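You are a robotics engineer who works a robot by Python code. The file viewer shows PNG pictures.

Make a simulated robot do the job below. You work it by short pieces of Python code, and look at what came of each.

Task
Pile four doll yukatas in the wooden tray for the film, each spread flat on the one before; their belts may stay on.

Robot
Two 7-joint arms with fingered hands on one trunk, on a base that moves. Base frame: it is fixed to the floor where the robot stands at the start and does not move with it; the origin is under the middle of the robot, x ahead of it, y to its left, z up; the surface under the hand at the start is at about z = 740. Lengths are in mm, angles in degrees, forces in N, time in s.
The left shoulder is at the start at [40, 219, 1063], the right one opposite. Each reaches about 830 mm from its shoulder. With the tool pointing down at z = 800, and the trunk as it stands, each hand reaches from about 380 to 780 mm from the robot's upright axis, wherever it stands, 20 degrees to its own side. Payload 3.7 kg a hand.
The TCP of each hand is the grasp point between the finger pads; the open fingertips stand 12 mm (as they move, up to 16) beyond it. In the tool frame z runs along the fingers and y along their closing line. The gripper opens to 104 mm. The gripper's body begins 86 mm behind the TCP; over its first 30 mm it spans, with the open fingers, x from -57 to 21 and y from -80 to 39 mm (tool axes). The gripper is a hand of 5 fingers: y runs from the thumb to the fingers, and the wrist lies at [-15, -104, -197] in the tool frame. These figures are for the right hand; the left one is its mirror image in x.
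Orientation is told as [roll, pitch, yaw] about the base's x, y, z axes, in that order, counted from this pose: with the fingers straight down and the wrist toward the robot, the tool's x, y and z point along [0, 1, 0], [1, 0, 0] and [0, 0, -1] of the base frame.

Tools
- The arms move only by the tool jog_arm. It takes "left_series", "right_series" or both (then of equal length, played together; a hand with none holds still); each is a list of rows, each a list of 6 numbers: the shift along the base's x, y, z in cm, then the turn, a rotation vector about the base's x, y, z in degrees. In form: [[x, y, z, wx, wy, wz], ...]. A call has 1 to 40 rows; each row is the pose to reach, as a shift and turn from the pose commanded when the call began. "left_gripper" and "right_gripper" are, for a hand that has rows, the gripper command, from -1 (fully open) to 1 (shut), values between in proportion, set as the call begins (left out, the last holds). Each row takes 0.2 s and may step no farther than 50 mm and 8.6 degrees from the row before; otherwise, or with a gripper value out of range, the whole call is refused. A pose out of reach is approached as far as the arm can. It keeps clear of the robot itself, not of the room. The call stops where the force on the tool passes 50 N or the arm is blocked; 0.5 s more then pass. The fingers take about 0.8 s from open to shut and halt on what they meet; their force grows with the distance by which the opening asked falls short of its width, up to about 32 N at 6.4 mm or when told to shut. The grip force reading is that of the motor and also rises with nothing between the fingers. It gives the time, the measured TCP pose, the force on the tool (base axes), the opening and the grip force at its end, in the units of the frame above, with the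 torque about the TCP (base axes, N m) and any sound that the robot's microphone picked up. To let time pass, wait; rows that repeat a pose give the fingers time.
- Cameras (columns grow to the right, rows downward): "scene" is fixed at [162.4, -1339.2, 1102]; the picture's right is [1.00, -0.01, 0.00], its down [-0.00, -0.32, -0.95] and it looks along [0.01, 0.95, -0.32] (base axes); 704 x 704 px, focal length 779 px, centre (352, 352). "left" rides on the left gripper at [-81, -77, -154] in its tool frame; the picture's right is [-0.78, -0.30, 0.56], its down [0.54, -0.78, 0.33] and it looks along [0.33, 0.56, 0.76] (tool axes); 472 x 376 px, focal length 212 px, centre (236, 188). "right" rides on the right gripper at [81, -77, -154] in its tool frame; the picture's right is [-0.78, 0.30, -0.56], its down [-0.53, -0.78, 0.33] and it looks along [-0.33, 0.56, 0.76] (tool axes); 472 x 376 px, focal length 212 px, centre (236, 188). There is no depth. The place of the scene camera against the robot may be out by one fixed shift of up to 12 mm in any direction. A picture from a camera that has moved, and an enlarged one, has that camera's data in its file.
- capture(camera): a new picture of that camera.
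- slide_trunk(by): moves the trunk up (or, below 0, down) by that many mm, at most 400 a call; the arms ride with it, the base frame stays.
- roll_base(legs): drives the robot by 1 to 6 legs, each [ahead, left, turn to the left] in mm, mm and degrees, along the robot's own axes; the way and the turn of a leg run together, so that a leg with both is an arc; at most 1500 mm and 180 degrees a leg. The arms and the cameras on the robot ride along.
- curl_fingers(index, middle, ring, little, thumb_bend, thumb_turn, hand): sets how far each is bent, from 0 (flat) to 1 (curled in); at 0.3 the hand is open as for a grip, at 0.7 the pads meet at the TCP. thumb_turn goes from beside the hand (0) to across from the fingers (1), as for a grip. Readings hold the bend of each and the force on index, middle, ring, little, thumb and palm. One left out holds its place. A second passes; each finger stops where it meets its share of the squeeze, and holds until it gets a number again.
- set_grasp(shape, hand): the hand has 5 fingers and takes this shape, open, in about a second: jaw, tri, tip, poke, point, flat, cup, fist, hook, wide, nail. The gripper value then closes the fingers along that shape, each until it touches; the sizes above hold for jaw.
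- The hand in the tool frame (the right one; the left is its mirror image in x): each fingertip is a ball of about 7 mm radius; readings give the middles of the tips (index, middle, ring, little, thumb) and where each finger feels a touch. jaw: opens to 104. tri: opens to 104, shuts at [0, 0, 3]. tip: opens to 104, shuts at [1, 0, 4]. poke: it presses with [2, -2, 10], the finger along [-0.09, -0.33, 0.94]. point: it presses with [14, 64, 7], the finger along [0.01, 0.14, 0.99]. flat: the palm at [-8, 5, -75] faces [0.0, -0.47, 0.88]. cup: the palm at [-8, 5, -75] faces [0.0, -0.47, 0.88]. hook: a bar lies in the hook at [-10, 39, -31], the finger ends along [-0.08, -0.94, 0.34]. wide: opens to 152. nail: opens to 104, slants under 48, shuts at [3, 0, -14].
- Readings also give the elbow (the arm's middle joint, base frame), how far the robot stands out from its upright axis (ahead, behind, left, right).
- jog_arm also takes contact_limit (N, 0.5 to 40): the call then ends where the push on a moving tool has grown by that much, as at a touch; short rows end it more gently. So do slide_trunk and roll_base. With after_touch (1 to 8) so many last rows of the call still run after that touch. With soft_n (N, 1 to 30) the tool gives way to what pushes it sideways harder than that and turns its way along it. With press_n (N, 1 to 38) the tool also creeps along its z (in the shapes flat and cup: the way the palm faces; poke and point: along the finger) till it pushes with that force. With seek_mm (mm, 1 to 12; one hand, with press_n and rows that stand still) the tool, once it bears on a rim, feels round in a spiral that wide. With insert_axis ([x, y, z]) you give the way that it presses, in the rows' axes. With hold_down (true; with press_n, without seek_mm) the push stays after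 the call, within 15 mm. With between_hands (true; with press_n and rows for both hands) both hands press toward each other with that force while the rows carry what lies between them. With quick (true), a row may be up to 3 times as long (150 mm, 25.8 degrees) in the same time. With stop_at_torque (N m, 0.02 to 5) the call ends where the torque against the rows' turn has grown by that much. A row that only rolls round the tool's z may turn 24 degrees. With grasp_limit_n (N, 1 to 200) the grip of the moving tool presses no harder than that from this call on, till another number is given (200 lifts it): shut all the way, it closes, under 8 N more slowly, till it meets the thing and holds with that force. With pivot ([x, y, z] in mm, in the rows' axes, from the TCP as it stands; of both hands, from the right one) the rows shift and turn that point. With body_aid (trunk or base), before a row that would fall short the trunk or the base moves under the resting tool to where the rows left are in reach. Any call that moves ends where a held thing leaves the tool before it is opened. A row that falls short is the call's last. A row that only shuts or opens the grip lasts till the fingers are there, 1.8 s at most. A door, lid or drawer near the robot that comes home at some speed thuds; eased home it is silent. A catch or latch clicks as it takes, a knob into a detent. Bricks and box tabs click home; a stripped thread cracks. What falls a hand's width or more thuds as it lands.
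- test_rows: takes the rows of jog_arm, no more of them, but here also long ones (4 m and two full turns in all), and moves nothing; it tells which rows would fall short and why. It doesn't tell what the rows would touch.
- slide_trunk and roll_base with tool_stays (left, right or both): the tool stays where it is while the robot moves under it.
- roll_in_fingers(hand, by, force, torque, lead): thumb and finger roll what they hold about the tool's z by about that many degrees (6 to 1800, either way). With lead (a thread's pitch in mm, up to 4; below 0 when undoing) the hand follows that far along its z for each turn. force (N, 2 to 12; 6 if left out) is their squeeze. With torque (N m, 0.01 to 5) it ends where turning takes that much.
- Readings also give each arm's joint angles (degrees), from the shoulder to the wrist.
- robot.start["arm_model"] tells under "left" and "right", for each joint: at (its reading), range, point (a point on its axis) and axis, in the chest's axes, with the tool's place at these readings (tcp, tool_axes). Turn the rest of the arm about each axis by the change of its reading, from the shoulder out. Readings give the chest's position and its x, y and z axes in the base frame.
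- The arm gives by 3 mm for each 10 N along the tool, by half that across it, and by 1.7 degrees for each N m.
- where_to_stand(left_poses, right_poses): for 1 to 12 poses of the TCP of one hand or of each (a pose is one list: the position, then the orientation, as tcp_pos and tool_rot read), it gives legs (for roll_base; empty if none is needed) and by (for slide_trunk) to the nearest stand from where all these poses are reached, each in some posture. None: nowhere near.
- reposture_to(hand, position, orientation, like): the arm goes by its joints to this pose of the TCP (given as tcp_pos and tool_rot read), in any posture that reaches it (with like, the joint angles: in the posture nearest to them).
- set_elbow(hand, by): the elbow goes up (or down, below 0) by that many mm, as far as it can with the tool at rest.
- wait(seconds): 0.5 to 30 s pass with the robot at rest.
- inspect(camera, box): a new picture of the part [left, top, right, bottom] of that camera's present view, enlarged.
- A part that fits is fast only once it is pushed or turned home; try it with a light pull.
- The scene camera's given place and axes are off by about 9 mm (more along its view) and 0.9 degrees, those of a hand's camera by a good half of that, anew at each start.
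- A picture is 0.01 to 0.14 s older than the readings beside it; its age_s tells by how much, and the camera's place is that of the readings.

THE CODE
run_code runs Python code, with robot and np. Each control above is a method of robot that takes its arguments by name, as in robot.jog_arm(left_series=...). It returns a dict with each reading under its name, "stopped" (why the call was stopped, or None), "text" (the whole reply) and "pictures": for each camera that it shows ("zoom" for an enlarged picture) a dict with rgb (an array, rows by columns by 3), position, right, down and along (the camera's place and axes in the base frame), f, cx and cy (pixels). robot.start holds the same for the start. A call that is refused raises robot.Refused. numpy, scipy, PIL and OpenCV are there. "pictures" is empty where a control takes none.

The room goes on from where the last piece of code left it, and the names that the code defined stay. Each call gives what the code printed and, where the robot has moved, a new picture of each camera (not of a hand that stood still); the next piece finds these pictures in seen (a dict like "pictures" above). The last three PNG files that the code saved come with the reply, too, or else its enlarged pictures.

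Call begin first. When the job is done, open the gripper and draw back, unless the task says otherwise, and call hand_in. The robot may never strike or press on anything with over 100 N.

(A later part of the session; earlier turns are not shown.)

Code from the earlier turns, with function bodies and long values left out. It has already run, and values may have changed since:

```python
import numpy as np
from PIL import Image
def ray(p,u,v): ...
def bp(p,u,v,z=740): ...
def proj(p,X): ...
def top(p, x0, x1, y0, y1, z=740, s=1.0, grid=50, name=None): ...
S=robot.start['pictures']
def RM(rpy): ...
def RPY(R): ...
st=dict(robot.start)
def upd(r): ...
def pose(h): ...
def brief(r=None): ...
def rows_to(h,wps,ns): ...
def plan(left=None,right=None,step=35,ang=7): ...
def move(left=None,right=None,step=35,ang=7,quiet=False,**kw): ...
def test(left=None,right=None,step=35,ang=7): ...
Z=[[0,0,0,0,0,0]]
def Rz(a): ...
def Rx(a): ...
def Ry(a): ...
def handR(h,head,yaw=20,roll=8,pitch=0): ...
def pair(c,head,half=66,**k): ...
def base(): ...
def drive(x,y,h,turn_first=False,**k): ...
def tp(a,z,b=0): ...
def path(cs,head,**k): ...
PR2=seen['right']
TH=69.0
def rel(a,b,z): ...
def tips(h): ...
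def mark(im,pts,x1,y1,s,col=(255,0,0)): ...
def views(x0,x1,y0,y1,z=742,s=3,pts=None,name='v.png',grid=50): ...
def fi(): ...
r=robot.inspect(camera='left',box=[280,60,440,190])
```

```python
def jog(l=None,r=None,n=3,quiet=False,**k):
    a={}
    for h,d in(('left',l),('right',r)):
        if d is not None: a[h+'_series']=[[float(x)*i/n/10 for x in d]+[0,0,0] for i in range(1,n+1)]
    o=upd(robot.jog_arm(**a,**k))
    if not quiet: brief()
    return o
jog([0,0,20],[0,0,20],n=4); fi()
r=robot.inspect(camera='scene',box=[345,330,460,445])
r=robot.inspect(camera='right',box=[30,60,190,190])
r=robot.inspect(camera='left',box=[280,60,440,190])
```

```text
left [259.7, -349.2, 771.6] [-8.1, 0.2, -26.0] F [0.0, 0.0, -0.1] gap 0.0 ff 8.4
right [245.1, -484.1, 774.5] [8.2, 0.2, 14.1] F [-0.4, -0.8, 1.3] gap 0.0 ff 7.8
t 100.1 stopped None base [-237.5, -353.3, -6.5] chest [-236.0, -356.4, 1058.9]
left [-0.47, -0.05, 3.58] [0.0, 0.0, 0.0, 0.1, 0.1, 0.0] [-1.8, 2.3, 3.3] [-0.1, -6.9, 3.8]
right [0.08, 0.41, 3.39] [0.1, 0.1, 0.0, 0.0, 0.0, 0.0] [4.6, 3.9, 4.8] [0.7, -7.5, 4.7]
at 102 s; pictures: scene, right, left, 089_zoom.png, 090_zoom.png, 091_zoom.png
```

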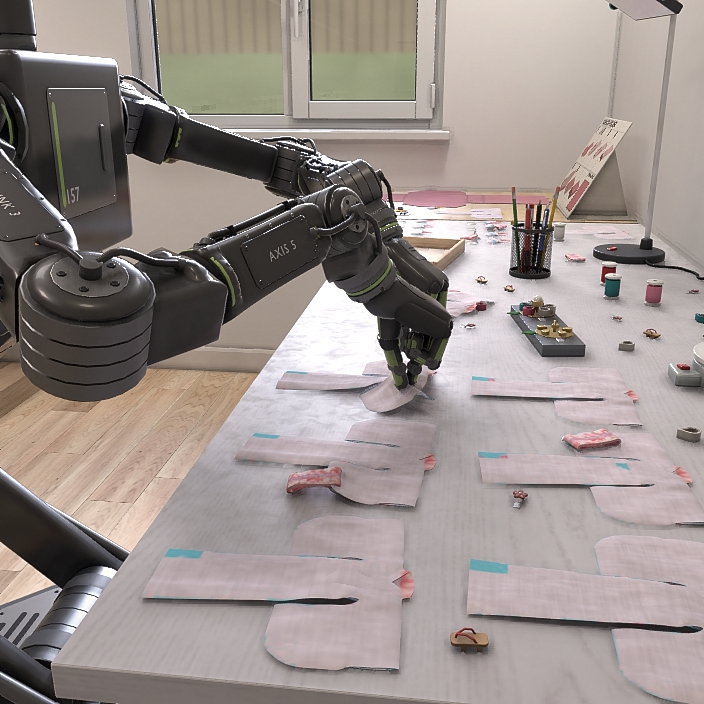

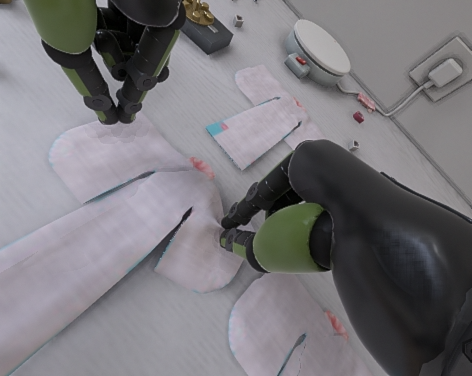

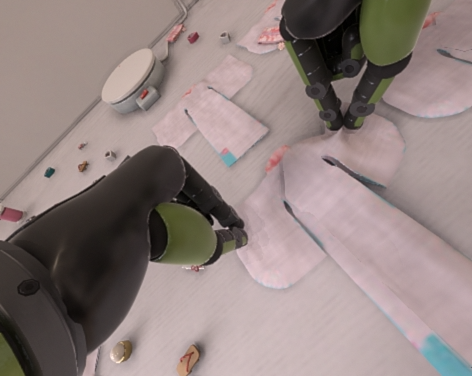

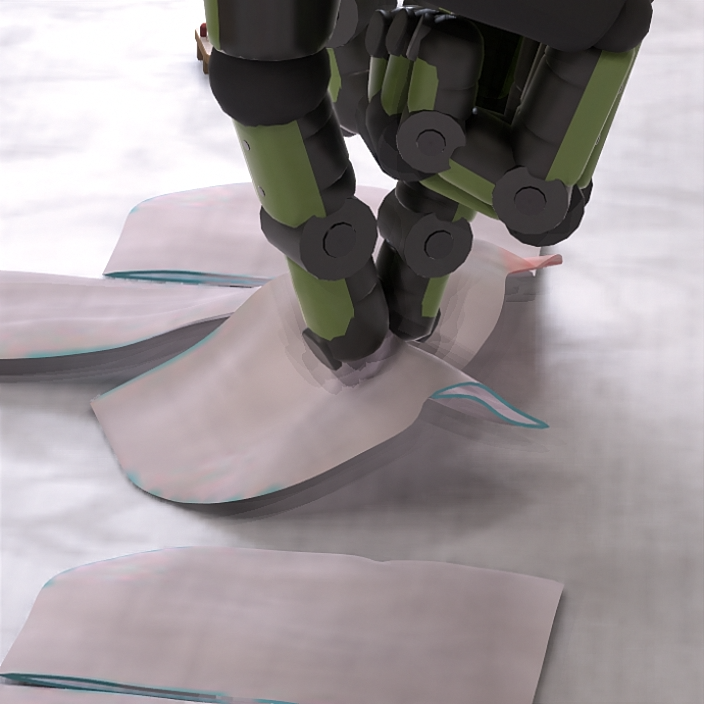

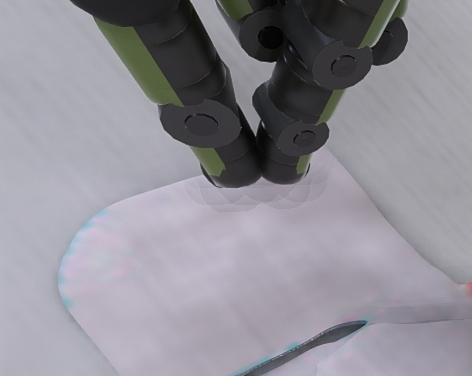

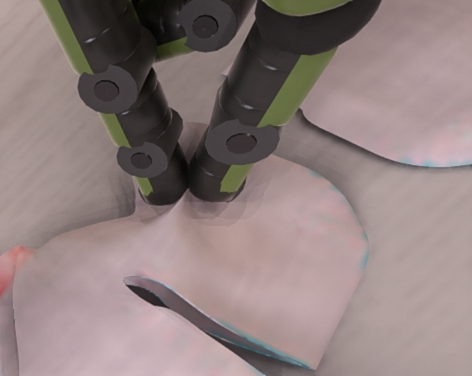

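```python
jog([0,0,5],[0,0,-15],n=4,left_gripper=0.5); fi()
views(160,320,-540,-290,s=2.8)
```

```text
left [258.8, -349.8, 777.2] [-8.1, 0.0, -25.9] F [0.3, 0.7, 0.0] gap 25.2 ff 0.1
right [244.7, -483.2, 757.5] [8.2, 0.2, 14.1] F [-0.6, 0.5, 0.2] gap 0.0 ff 8.1
t 105.4 stopped None base [-237.5, -353.3, -6.5] chest [-236.0, -356.4, 1058.9]
left [-0.47, -0.05, 3.58] [0.1, 0.0, 0.1, 0.0, 0.0, 0.1] [-0.5, 20.0, 3.8] [0.2, -20.6, 2.3]
right [0.08, 0.41, 3.39] [0.0, 0.0, 0.1, 0.0, 0.0, 0.0] [4.6, 3.9, 4.8] [0.7, -7.5, 4.7]
at 105 s; pictures: scene, right, left, v.png
```

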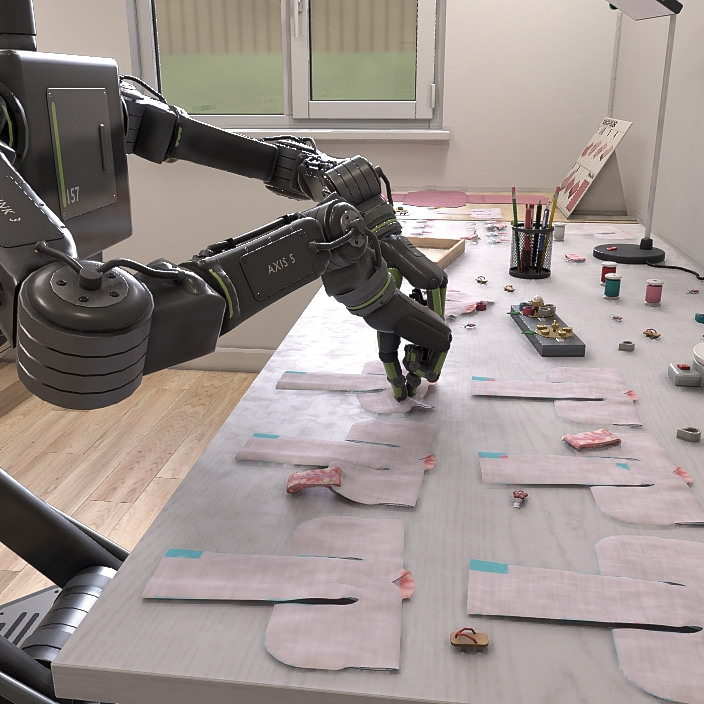

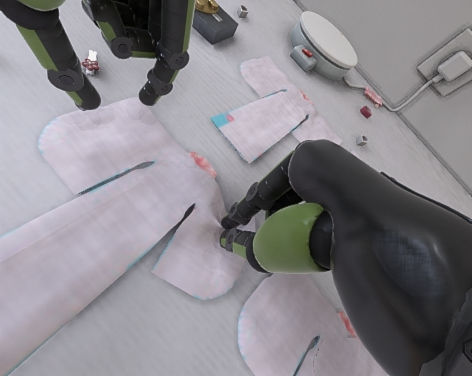

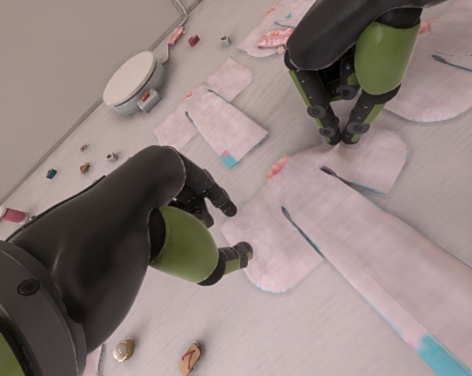

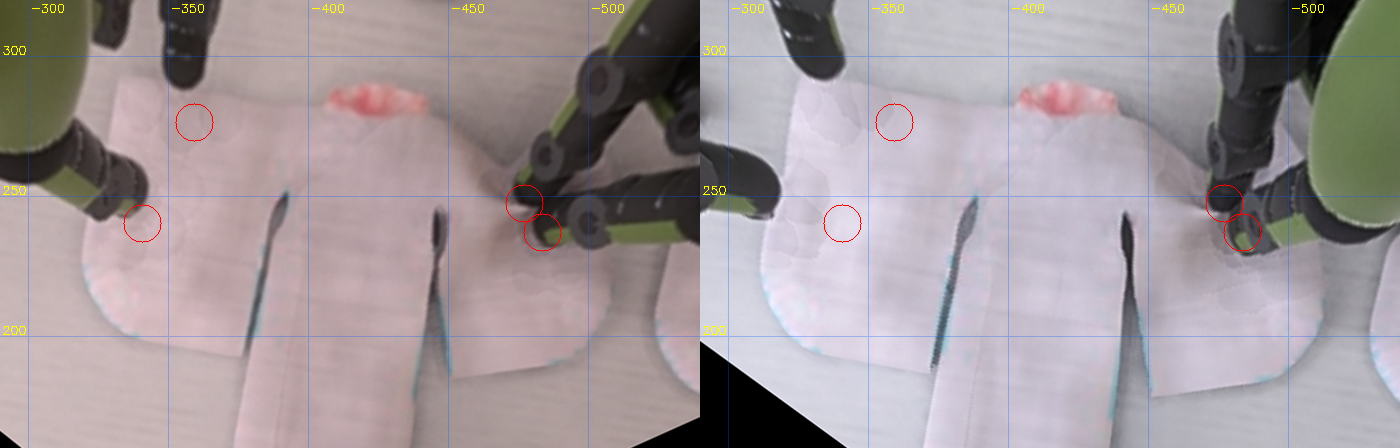

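```python
RL=handR('left',-6)@Rx(-1.5)
move(left=([259,-351,757],RL),step=6)
r=upd(robot.jog_arm(left_series=Z*8,press_n=5)); brief(); fi()
r=upd(robot.jog_arm(left_series=Z*7,press_n=5,left_gripper=1,grasp_limit_n=8)); brief(); fi()
r=robot.inspect(camera='right',box=[30,60,190,190])
```

```text
left [259.0, -352.9, 755.1] [-8.2, -1.7, -25.9] F [0.4, 0.0, 0.6] gap 25.2 ff 0.1
right [244.7, -483.0, 757.7] [8.2, 0.2, 14.1] F [0.0, -0.6, 0.2] gap 0.0 ff 7.8
t 106.6 stopped None base [-237.5, -353.3, -6.5] chest [-236.0, -356.3, 1058.9]
left [259.2, -352.8, 752.8] [-8.2, -1.7, -25.9] F [-0.3, 1.3, 4.3] gap 26.5 ff 0.1
right [245.2, -483.9, 757.0] [8.2, 0.2, 14.1] F [0.5, 0.0, 0.0] gap 0.0 ff 7.4
t 108.4 stopped None base [-237.5, -353.3, -6.5] chest [-236.5, -356.3, 1058.9]
left [-0.36, 0.62, 3.91] [0.0, 0.1, 0.1, 0.1, 0.1, 0.0] [-0.5, 20.0, 3.8] [0.2, -20.6, 2.3]
right [0.15, -0.01, 0.09] [0.0, 0.0, 0.0, 0.0, 0.0, 0.0] [4.6, 3.9, 4.8] [0.7, -7.5, 4.7]
left [258.0, -353.5, 753.8] [-8.4, -1.6, -26.0] F [-1.1, 0.3, 5.0] gap 0.1 ff 8.0
right [245.1, -484.0, 757.1] [8.2, 0.2, 14.1] F [0.3, 0.2, -0.6] gap 0.0 ff 7.9
t 110.3 stopped None base [-237.5, -353.3, -6.5] chest [-238.2, -355.1, 1057.9]
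left [-0.91, 0.51, 5.44] [0.0, 0.0, 0.0, 0.0, 0.0, 0.1] [-1.6, 5.1, 5.3] [0.4, -5.4, 3.9]
right [0.01, 0.1, 0.0] [0.0, 0.1, 0.0, 0.1, 0.0, 0.0] [4.6, 3.9, 4.8] [0.7, -7.5, 4.7]
at 111 s; pictures: scene, left, 100_zoom.png
```

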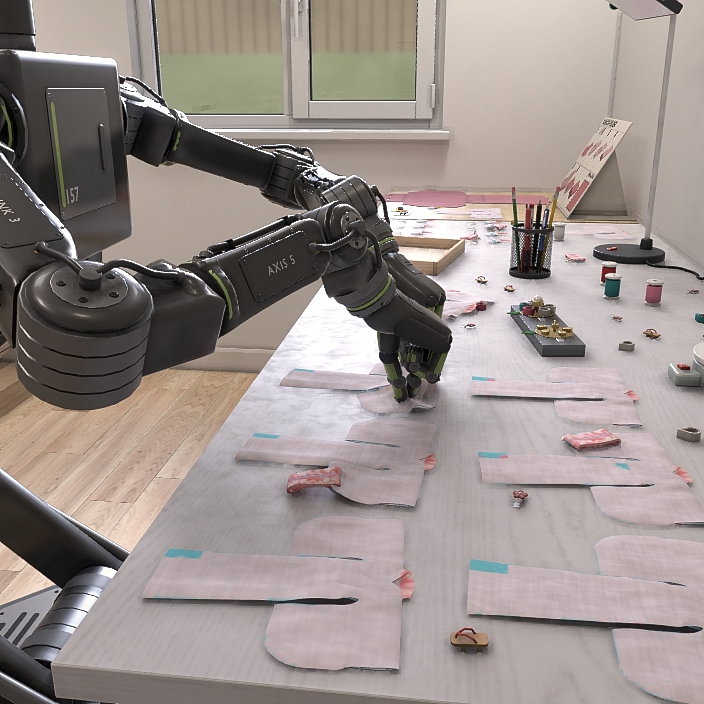

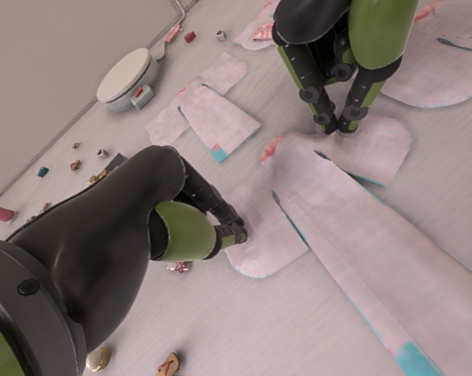

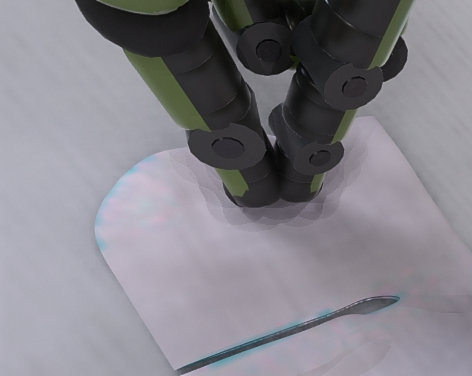

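```python
jog([0,0,18],None,n=4); fi()
r=robot.inspect(camera='right',box=[30,60,190,190])
views(160,320,-540,-290,s=2.8)
```

```text
left [259.3, -352.1, 767.4] [-8.3, -1.6, -25.9] F [-0.4, 0.4, 0.3] gap 0.1 ff 7.8
right [245.3, -484.0, 757.1] [8.2, 0.2, 14.1] F [-1.0, -0.1, 0.3] gap 0.0 ff 7.4
t 114.5 stopped None base [-237.5, -353.3, -6.5] chest [-236.2, -355.4, 1057.6]
left [-0.91, 0.51, 5.44] [0.0, 0.0, 0.0, 0.0, 0.1, 0.0] [-2.6, 4.8, 4.1] [0.4, -5.4, 3.9]
right [0.01, 0.1, 0.0] [0.1, 0.0, 0.0, 0.0, 0.0, 0.1] [4.6, 3.9, 4.8] [0.7, -7.5, 4.7]
at 117 s; pictures: scene, left, v.png
```

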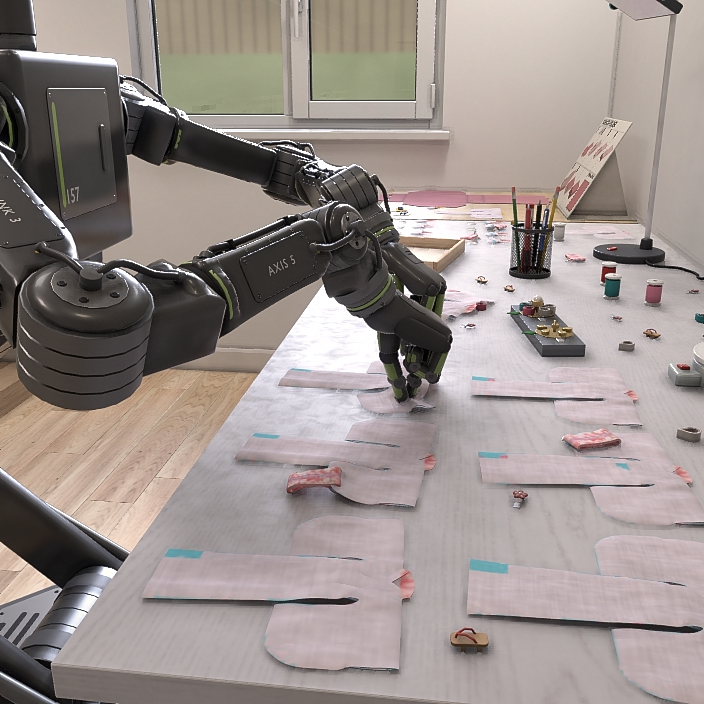

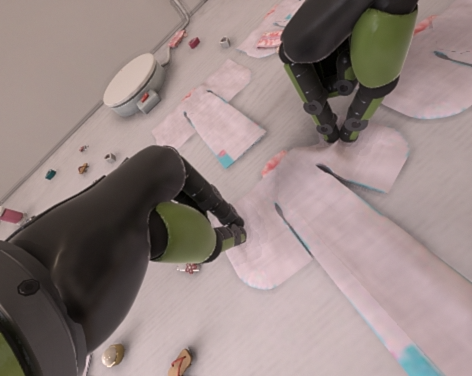

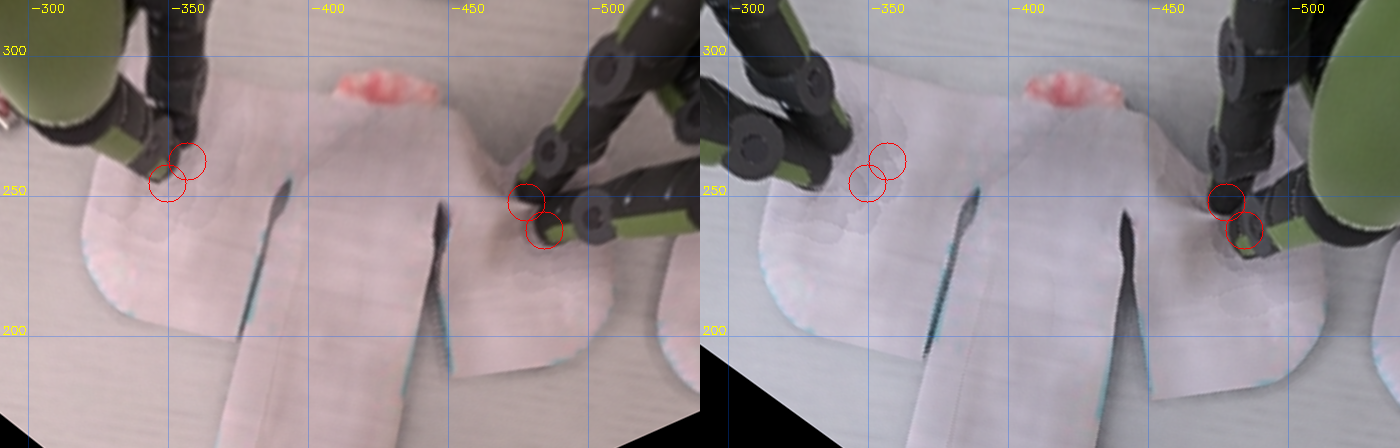

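```python
RL=handR('left',-6)@Rx(-0.7)
move(left=([262,-352,767],RL),step=6,left_gripper=0.2)
move(left=([262,-352,757],RL),step=4)
r=upd(robot.jog_arm(left_series=Z*8,press_n=5)); brief(); fi()
views(160,320,-540,-290,s=2.8,name='v0.png')
r=upd(robot.jog_arm(left_series=Z*10,press_n=5,left_gripper=1,grasp_limit_n=6)); brief(); fi()
z=robot.inspect(camera='right',box=[30,60,190,190]); Image.fromarray(z['pictures']['zoom']['rgb']).save('z.png')
views(160,320,-540,-290,s=2.8)
```

```text
left [262.3, -352.9, 768.7] [-7.7, -0.7, -26.0] F [0.7, -0.4, 0.0] gap 13.8 ff 0.1
right [245.4, -484.0, 757.0] [8.2, 0.2, 14.1] F [0.0, 0.2, -0.1] gap 0.0 ff 8.0
t 119.4 stopped None base [-237.5, -353.3, -6.5] chest [-236.1, -355.4, 1057.6]
left [261.6, -353.0, 755.1] [-7.7, -0.7, -26.0] F [0.0, -0.6, -0.9] gap 41.3 ff 0.0
right [245.3, -484.0, 757.0] [8.2, 0.2, 14.1] F [0.0, -0.1, 0.1] gap 0.0 ff 8.3
t 120.9 stopped None base [-237.5, -353.3, -6.5] chest [-236.2, -355.4, 1057.6]
left [260.2, -354.2, 752.8] [-8.3, -0.6, -25.9] F [1.0, 1.4, 6.5] gap 39.9 ff 0.1
right [245.2, -483.9, 757.1] [8.2, 0.2, 14.1] F [0.1, -0.6, -0.1] gap 0.0 ff 8.1
t 122.7 stopped None base [-237.5, -353.3, -6.5] chest [-237.4, -355.0, 1058.6]
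left [0.06, 0.41, 4.22] [0.0, 0.0, 0.0, 0.0, 0.0, 0.1] [0.5, 27.8, 3.8] [-0.2, -28.4, 4.0]
right [-0.04, -0.01, -0.04] [0.1, 0.0, 0.0, 0.0, 0.0, 0.0] [4.6, 3.9, 4.8] [0.7, -7.5, 4.7]
left [259.8, -354.7, 752.5] [-8.2, -0.8, -25.9] F [-0.6, 0.5, 4.2] gap 0.0 ff 6.1
right [245.2, -484.0, 757.1] [8.2, 0.2, 14.1] F [-0.2, 0.2, 0.2] gap 0.0 ff 8.3
t 125.2 stopped None base [-237.5, -353.3, -6.5] chest [-237.3, -355.1, 1058.6]
left [-0.75, 0.43, 4.86] [0.0, 0.0, 0.1, 0.0, 0.0, 0.0] [-2.3, 4.9, 4.2] [-1.2, -9.6, 2.7]
right [0.01, -0.2, -0.06] [0.0, 0.1, 0.1, 0.0, 0.0, 0.0] [4.6, 3.9, 4.8] [0.7, -7.5, 4.7]
at 125 s; pictures: scene, left, v0.png, z.png, v.png
```

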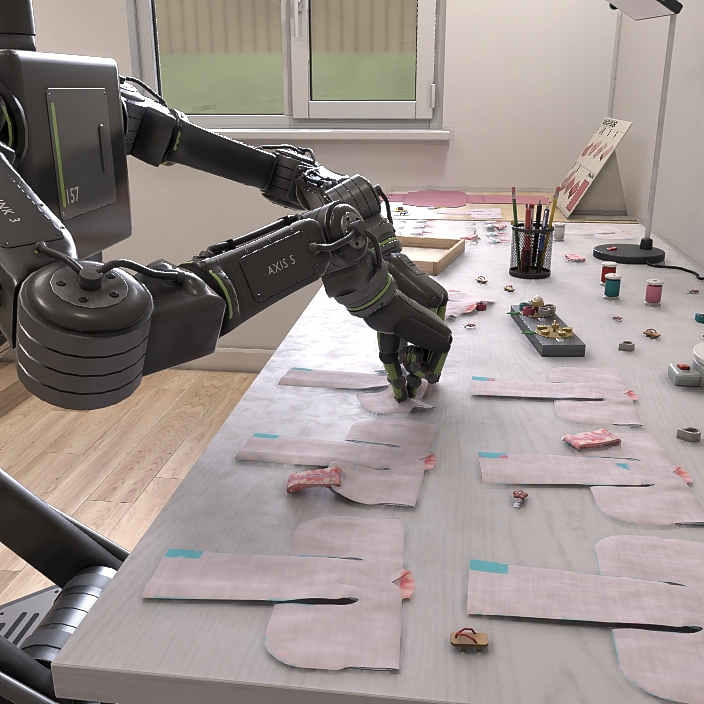

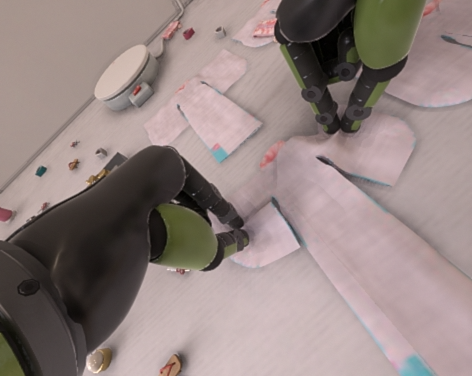

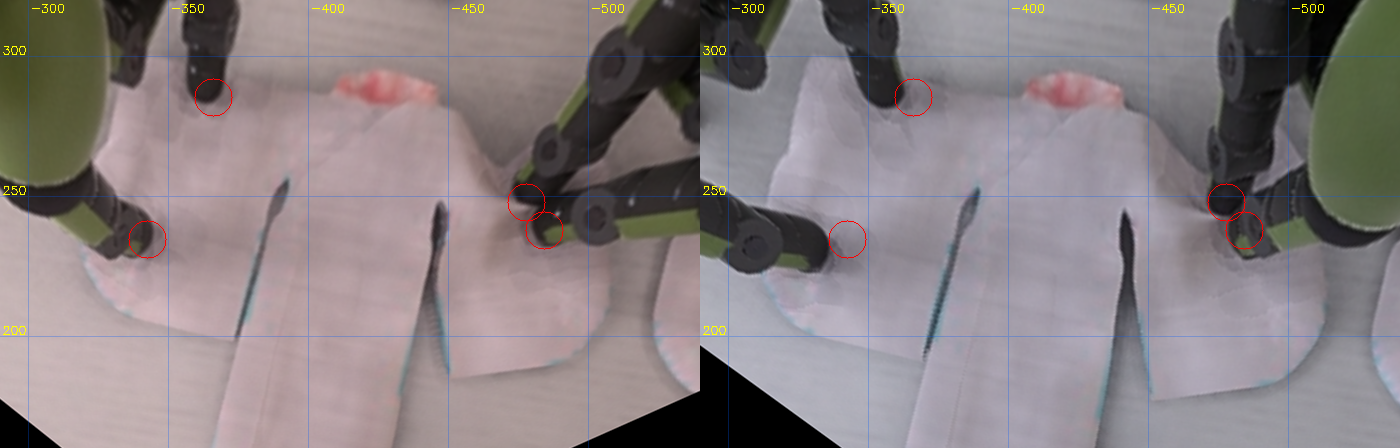

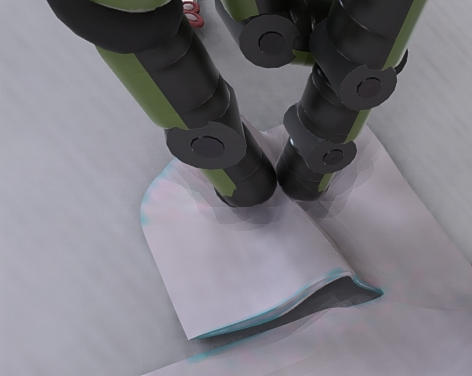

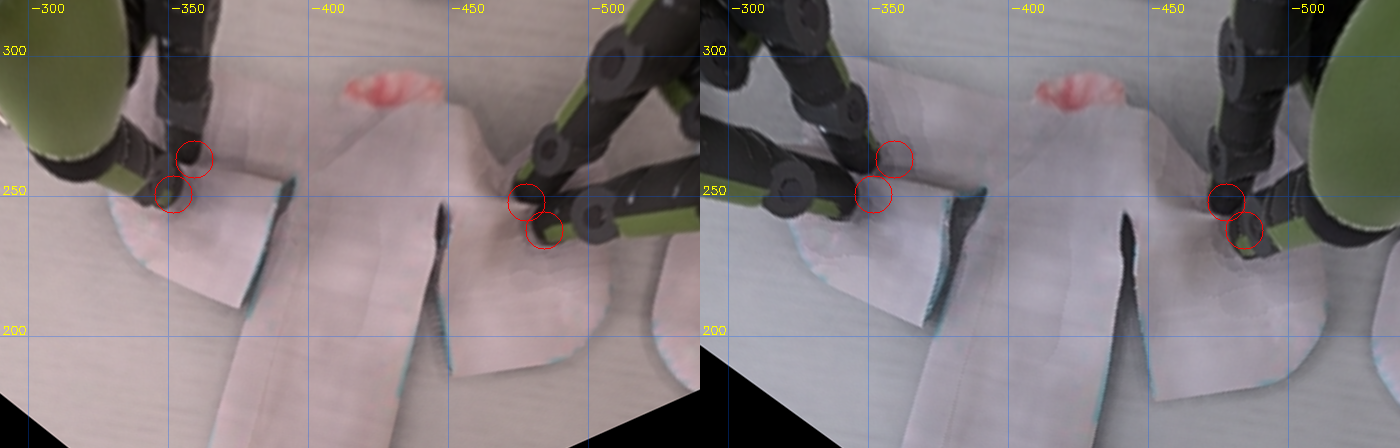

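```python
move(left=[([258,-354,775],None),([240,-352,810],None)],right=[([244,-484,775],None),([226,-482,810],None)],step=6); fi()
z=robot.inspect(camera='scene',box=[260,270,480,450])
```

```text
left [242.8, -349.9, 808.4] [-8.2, -0.8, -25.9] F [0.4, -0.5, 0.6] gap 0.0 ff 6.3
right [225.8, -479.3, 811.6] [8.2, 0.2, 14.1] F [0.0, -1.0, 0.7] gap 0.0 ff 7.8
t 128.1 stopped None base [-237.5, -353.3, -6.5] chest [-237.7, -355.1, 1058.0]
left [-0.75, 0.43, 4.86] [0.0, 0.1, 0.0, 0.1, 0.0, 0.0] [-2.3, 4.9, 4.2] [0.4, -8.5, 2.9]
right [0.01, -0.2, -0.06] [0.0, 0.0, 0.0, 0.0, 0.0, 0.0] [4.6, 3.9, 4.8] [0.7, -7.5, 4.7]
at 128 s; pictures: scene, right, left, 118_zoom.png
```

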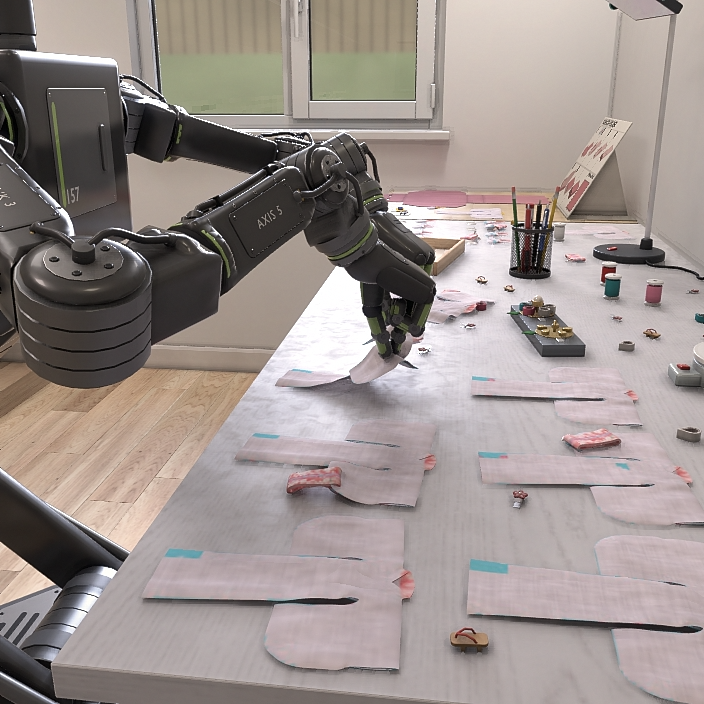

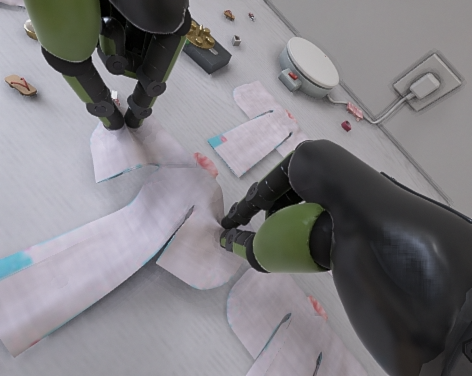

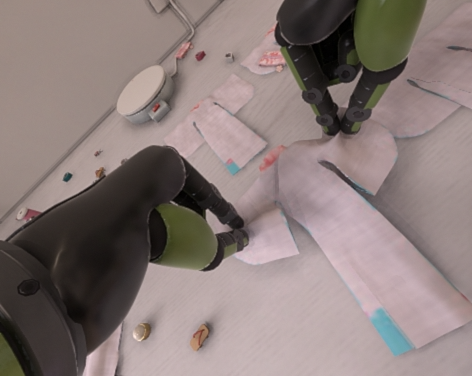

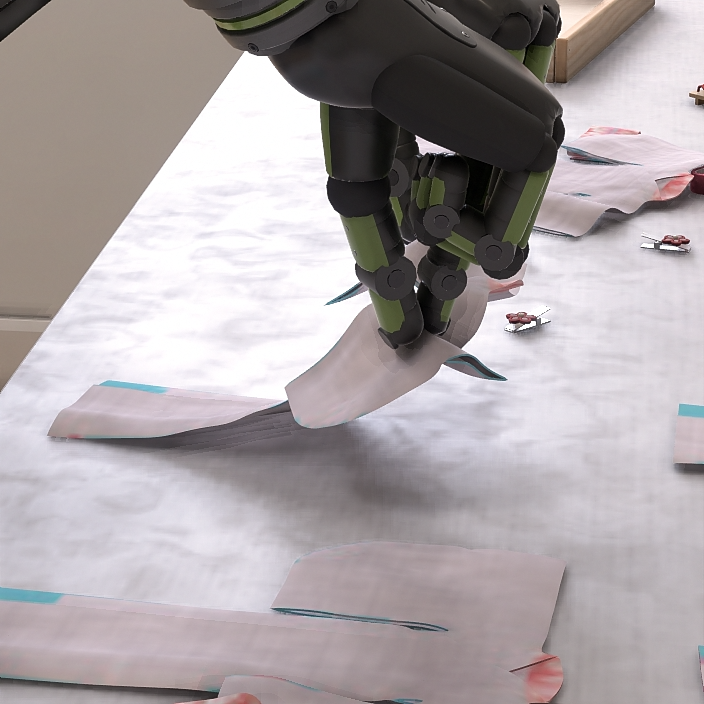

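```python
jog([-50,5,150],[-50,5,150],n=15); fi()
z=robot.inspect(camera='scene',box=[230,130,490,410])
```

```text
left [192.1, -345.3, 958.2] [-8.2, -0.8, -25.9] F [-0.4, 0.4, -0.6] gap 0.0 ff 5.4
right [177.0, -474.7, 960.2] [8.2, 0.3, 14.1] F [0.4, 1.0, 1.2] gap 0.0 ff 7.7
t 131.7 stopped None base [-237.5, -353.3, -6.5] chest [-237.9, -354.9, 1054.9]
left [-0.75, 0.43, 4.86] [0.0, 0.0, 0.1, 0.0, 0.0, 0.0] [-2.3, 4.9, 4.2] [0.4, -8.5, 2.9]
right [0.01, -0.2, -0.06] [0.0, 0.0, 0.0, 0.0, 0.1, 0.0] [4.6, 3.9, 4.8] [0.7, -7.5, 4.7]
at 133 s; pictures: scene, right, left, 121_zoom.png
```

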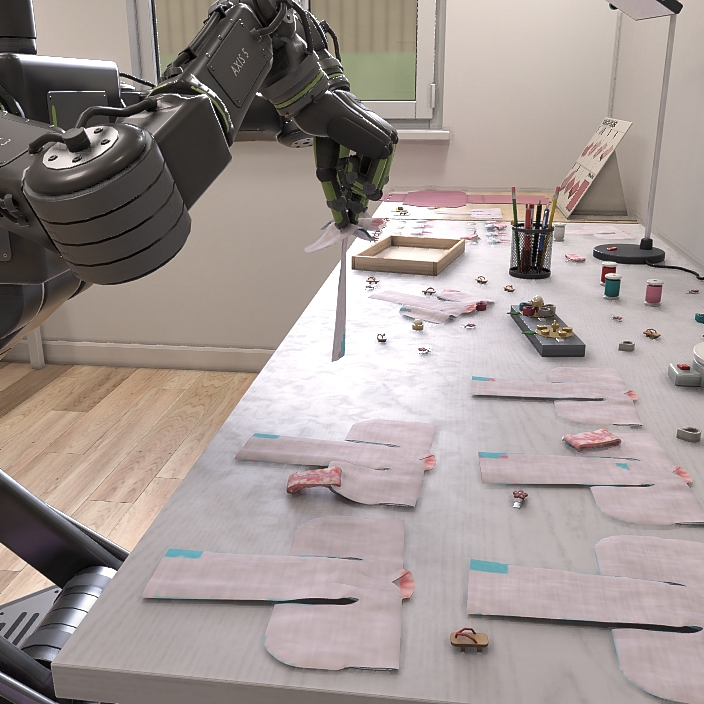

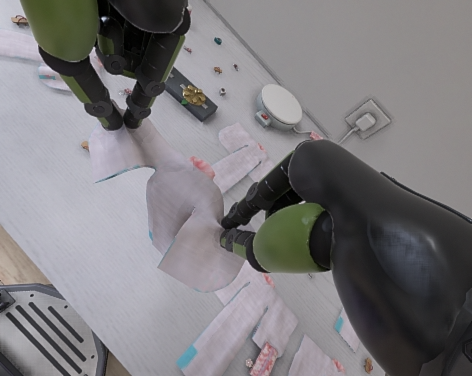

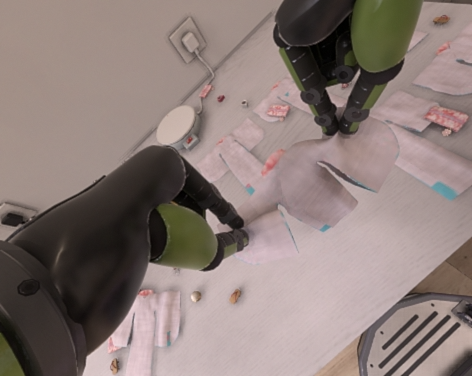

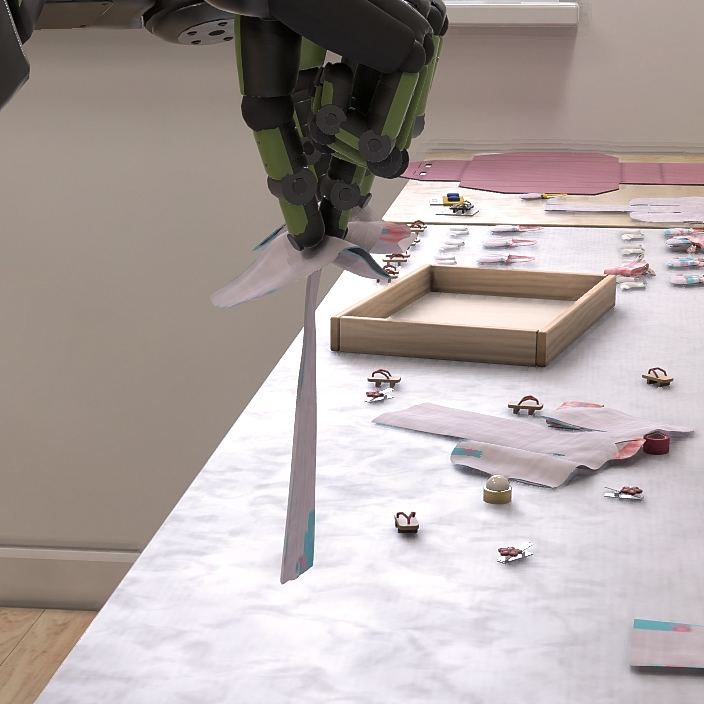

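```python
def crop(p,box,k):
    im=Image.fromarray(p['rgb']).crop(box); return np.array(im.resize((im.width*k,im.height*k),Image.BICUBIC))
a=crop(S['scene'],(490,170,590,290),6); b=crop(S['left'],(205,180,305,300),6); c=crop(PR2,(260,256,380,376),6)
Image.fromarray(np.hstack([a,b,c])).save('z.png')
```

```text
at 133 s; pictures: z.png
```

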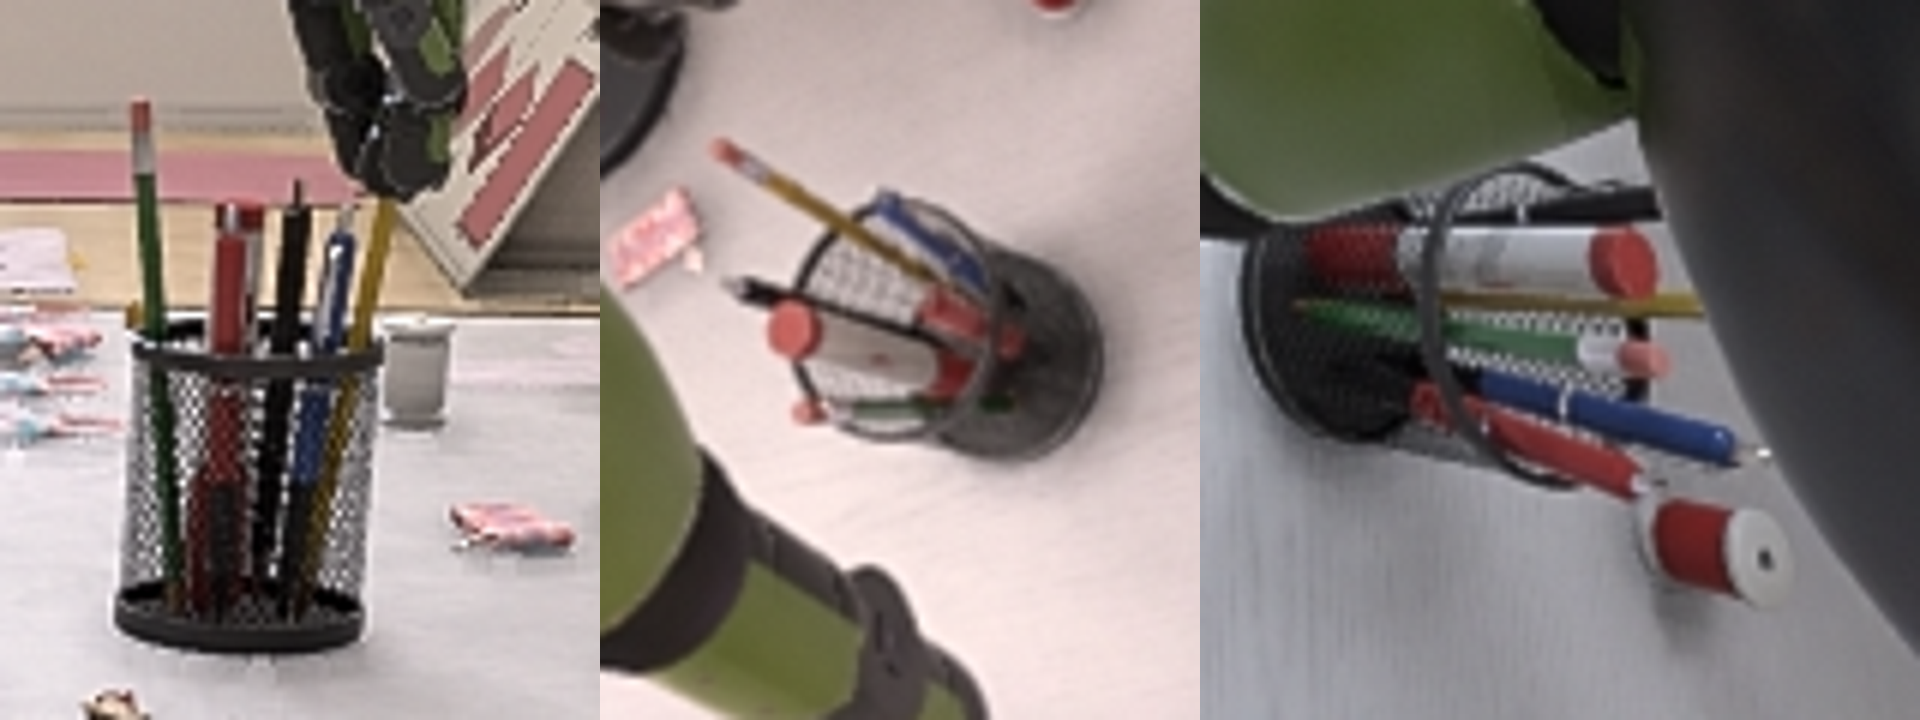

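```python
def tri(obs):
    A=np.zeros((3,3));b=np.zeros(3)
    for p,u,v in obs:
        o,d=ray(p,u,v); d=d/np.linalg.norm(d); M=np.eye(3)-np.outer(d,d); A+=M; b+=M@o
    return np.linalg.solve(A,b)
def o3(a,b,c): return [(S['scene'],490+a[0]/6,170+a[1]/6),(S['left'],205+(b[0]-600)/6,180+b[1]/6),(PR2,260+(c[0]-1200)/6,256+c[1]/6)]
print('green',tri(o3((140,100),(805,412),(1650,360))))
print('marker',tri(o3((242,203),(793,330),(1625,260))))
r=upd(robot.slide_trunk(by=50)); brief()
for h in('left','right'): print(st[h+'_joint angles'],st[h+'_elbow'])
```

```text
green [492.36969636 182.14011615 924.74225242]
marker [530.49763276 196.81506732 889.76784219]
left [190.0, -346.5, 1007.8] [-8.2, -0.8, -25.9] F [-0.5, 0.2, -0.6] gap 0.0 ff 6.3
right [177.1, -475.9, 1009.4] [8.2, 0.3, 14.1] F [0.3, 0.2, 1.2] gap 0.0 ff 8.2
t 135.2 stopped None base [-237.5, -353.3, -6.5] chest [-237.7, -355.4, 1105.6]
[87.4, 39.5, -66.8, 123.9, 69.5, -85.5, 64.9] [102.3, 13.8, 1103.3]
[79.6, 38.9, -57.0, 123.2, 69.0, -91.3, 58.6] [10.0, -791.1, 1072.7]
at 136 s; pictures: scene, right, left
```

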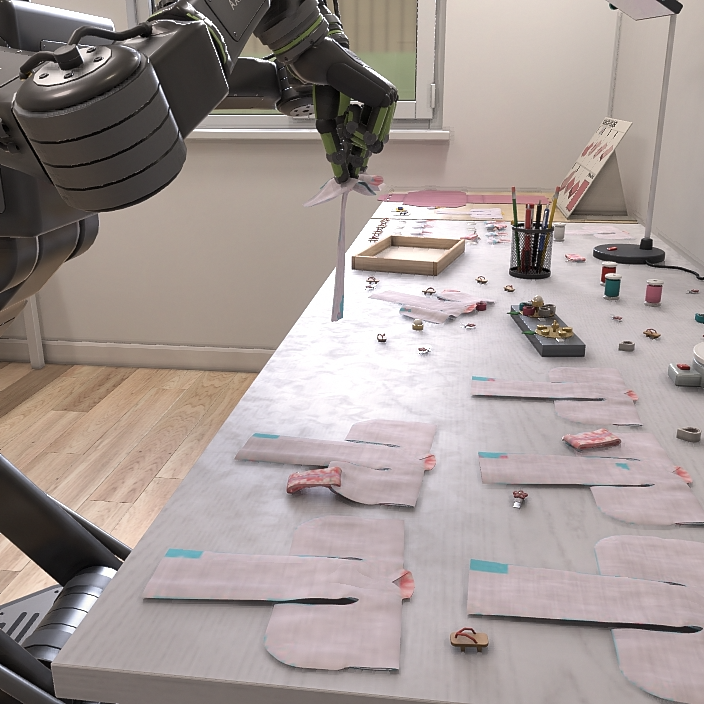

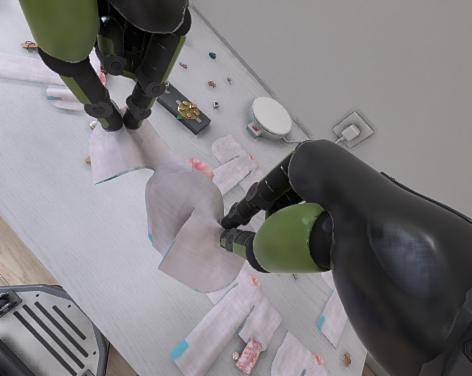

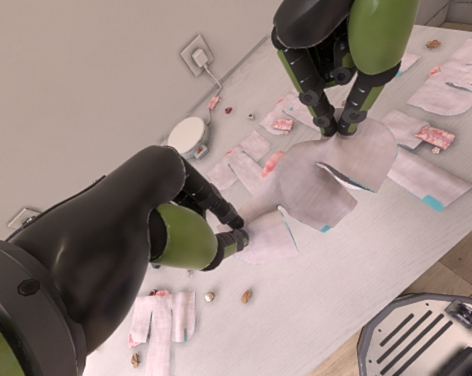

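```python
r=drive(-235,10,45)
r=drive(-75,25,45)
for h in('left','right'): print(st[h+'_joint angles'],st[h+'_elbow'])
```

```text
left [28.6, 347.5, 1007.9] [-8.2, -0.8, 25.0] F [0.2, 0.7, -0.5] gap 0.0 ff 5.5
right [121.1, 257.1, 1009.7] [8.2, 0.4, 65.0] F [-1.0, -0.4, -0.2] gap 0.0 ff 8.3
t 140.2 stopped None base [-235.0, 10.1, 44.3] chest [-232.9, 9.6, 1106.3]
left [186.1, 367.1, 1008.0] [-8.2, -0.8, 25.5] F [-0.6, -0.1, -0.2] gap 0.0 ff 5.6
right [279.2, 276.7, 1008.8] [8.1, 0.2, 65.4] F [-0.1, 0.7, 1.1] gap 0.0 ff 8.7
t 142.8 stopped None base [-74.8, 28.0, 44.7] chest [-72.1, 27.4, 1107.5]
[87.4, 39.6, -66.8, 123.8, 69.5, -85.5, 64.8] [-150.4, 522.3, 1105.0]
[79.7, 38.9, -56.9, 123.2, 69.0, -91.3, 58.7] [423.2, -52.0, 1072.7]
at 143 s; pictures: scene, right, left
```

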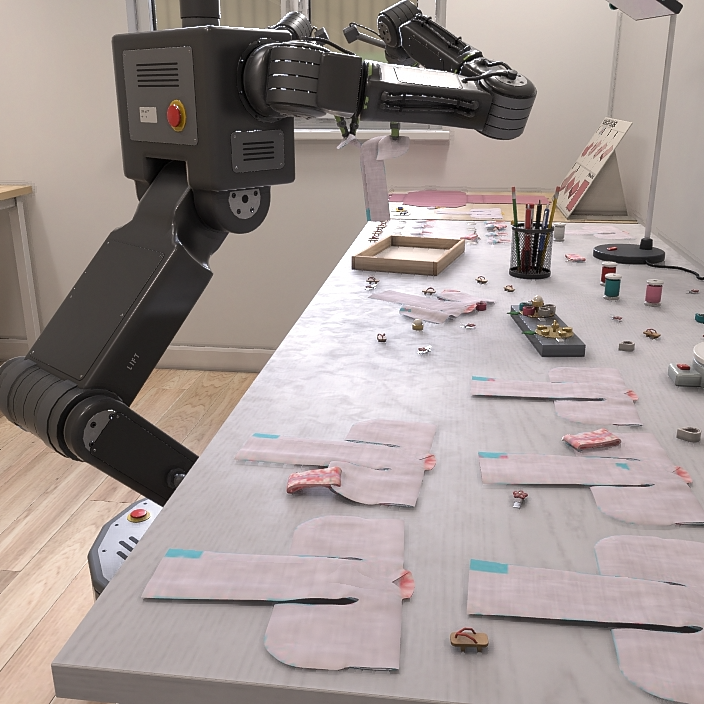

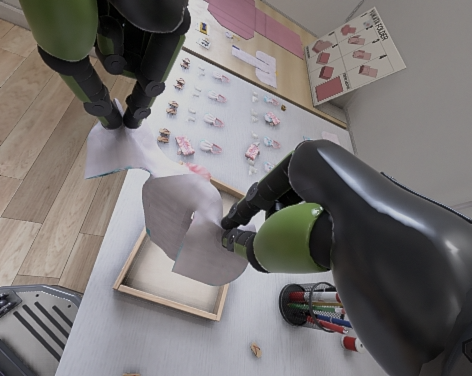

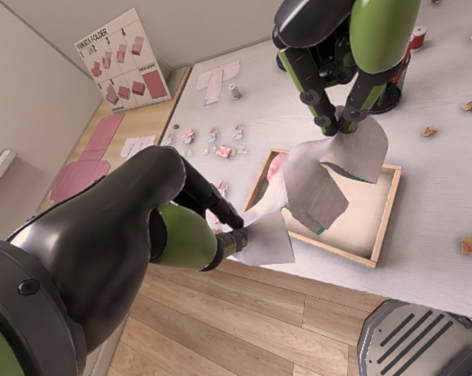

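```python
G={}
def setgrip(head):
    pl,Rl=pose('left');pr,Rr=pose('right')
    G['Rl']=Rz(-head)@Rl;G['Rr']=Rz(-head)@Rr;G['half']=np.linalg.norm((pl-pr)[:2])/2
def carry(cs,head,half=None,skew=0):
    half=G['half'] if half is None else half
    L=[];R=[]
    for c in cs:
        o=Rz(head)@np.array([skew/2,half,0])
        L.append((np.array(c)+o,Rz(head)@G['Rl']));R.append((np.array(c)-o,Rz(head)@G['Rr']))
    return dict(left=L,right=R)
setgrip(45.4)
r=move(**carry([tp(-95,980)],TH,half=65),step=12,ang=3)
for h in('left','right'): print(st[h+'_joint angles'],st[h+'_elbow'])
r=upd(robot.set_elbow(hand='right',by=100)); brief()
for h in('left','right'): print(st[h+'_joint angles'],st[h+'_elbow'])
LAY=[(-100,912),(-75,903),(-45,885),(-10,855),(20,820),(45,785),(60,765)]
test(**carry([tp(a,z) for a,z in LAY],TH,half=65))
```

```text
left [222.9, 268.2, 982.3] [-8.1, -0.8, 48.7] F [0.6, 0.9, -0.4] gap 0.0 ff 5.9
right [340.8, 221.8, 980.8] [8.1, 0.0, 88.9] F [0.3, -0.6, 0.1] gap 0.0 ff 8.5
t 149.3 stopped None base [-74.8, 28.0, 44.7] chest [-70.3, 24.7, 1103.9]
[95.6, 14.3, -80.2, 123.2, 62.1, -103.3, 109.6] [-21.7, 470.3, 1137.5]
[69.9, 54.9, -50.4, 116.8, 87.5, -77.9, 16.4] [419.6, -148.5, 1048.4]
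left [223.0, 268.7, 982.0] [-8.0, -0.8, 49.3] F [-0.6, 0.2, -0.2] gap 0.0 ff 5.9
right [340.8, 222.3, 980.5] [8.1, 0.0, 88.9] F [-0.4, -0.4, 0.0] gap 0.0 ff 8.6
t 151.4 stopped None base [-74.8, 28.0, 44.7] chest [-71.5, 26.4, 1105.0]
[95.0, 14.1, -80.0, 123.2, 61.6, -104.0, 109.9] [-17.1, 472.2, 1134.7]
[103.7, 61.0, -92.9, 116.9, 98.8, -57.5, 15.2] [415.4, -171.5, 1145.4]
every row is in reach
left fingertips at the last pose, as now bent (base frame): [[281.0, 415.0, 760.0], [261.0, 422.0, 821.0], [246.0, 432.0, 824.0], [236.0, 439.0, 829.0], [269.0, 407.0, 761.0]]
right fingertips at the last pose, as now bent (base frame): [[397.0, 370.0, 762.0], [416.0, 364.0, 822.0], [434.0, 361.0, 828.0], [446.0, 360.0, 831.0], [402.0, 359.0, 763.0]]
at 152 s; pictures: scene, right, left
```

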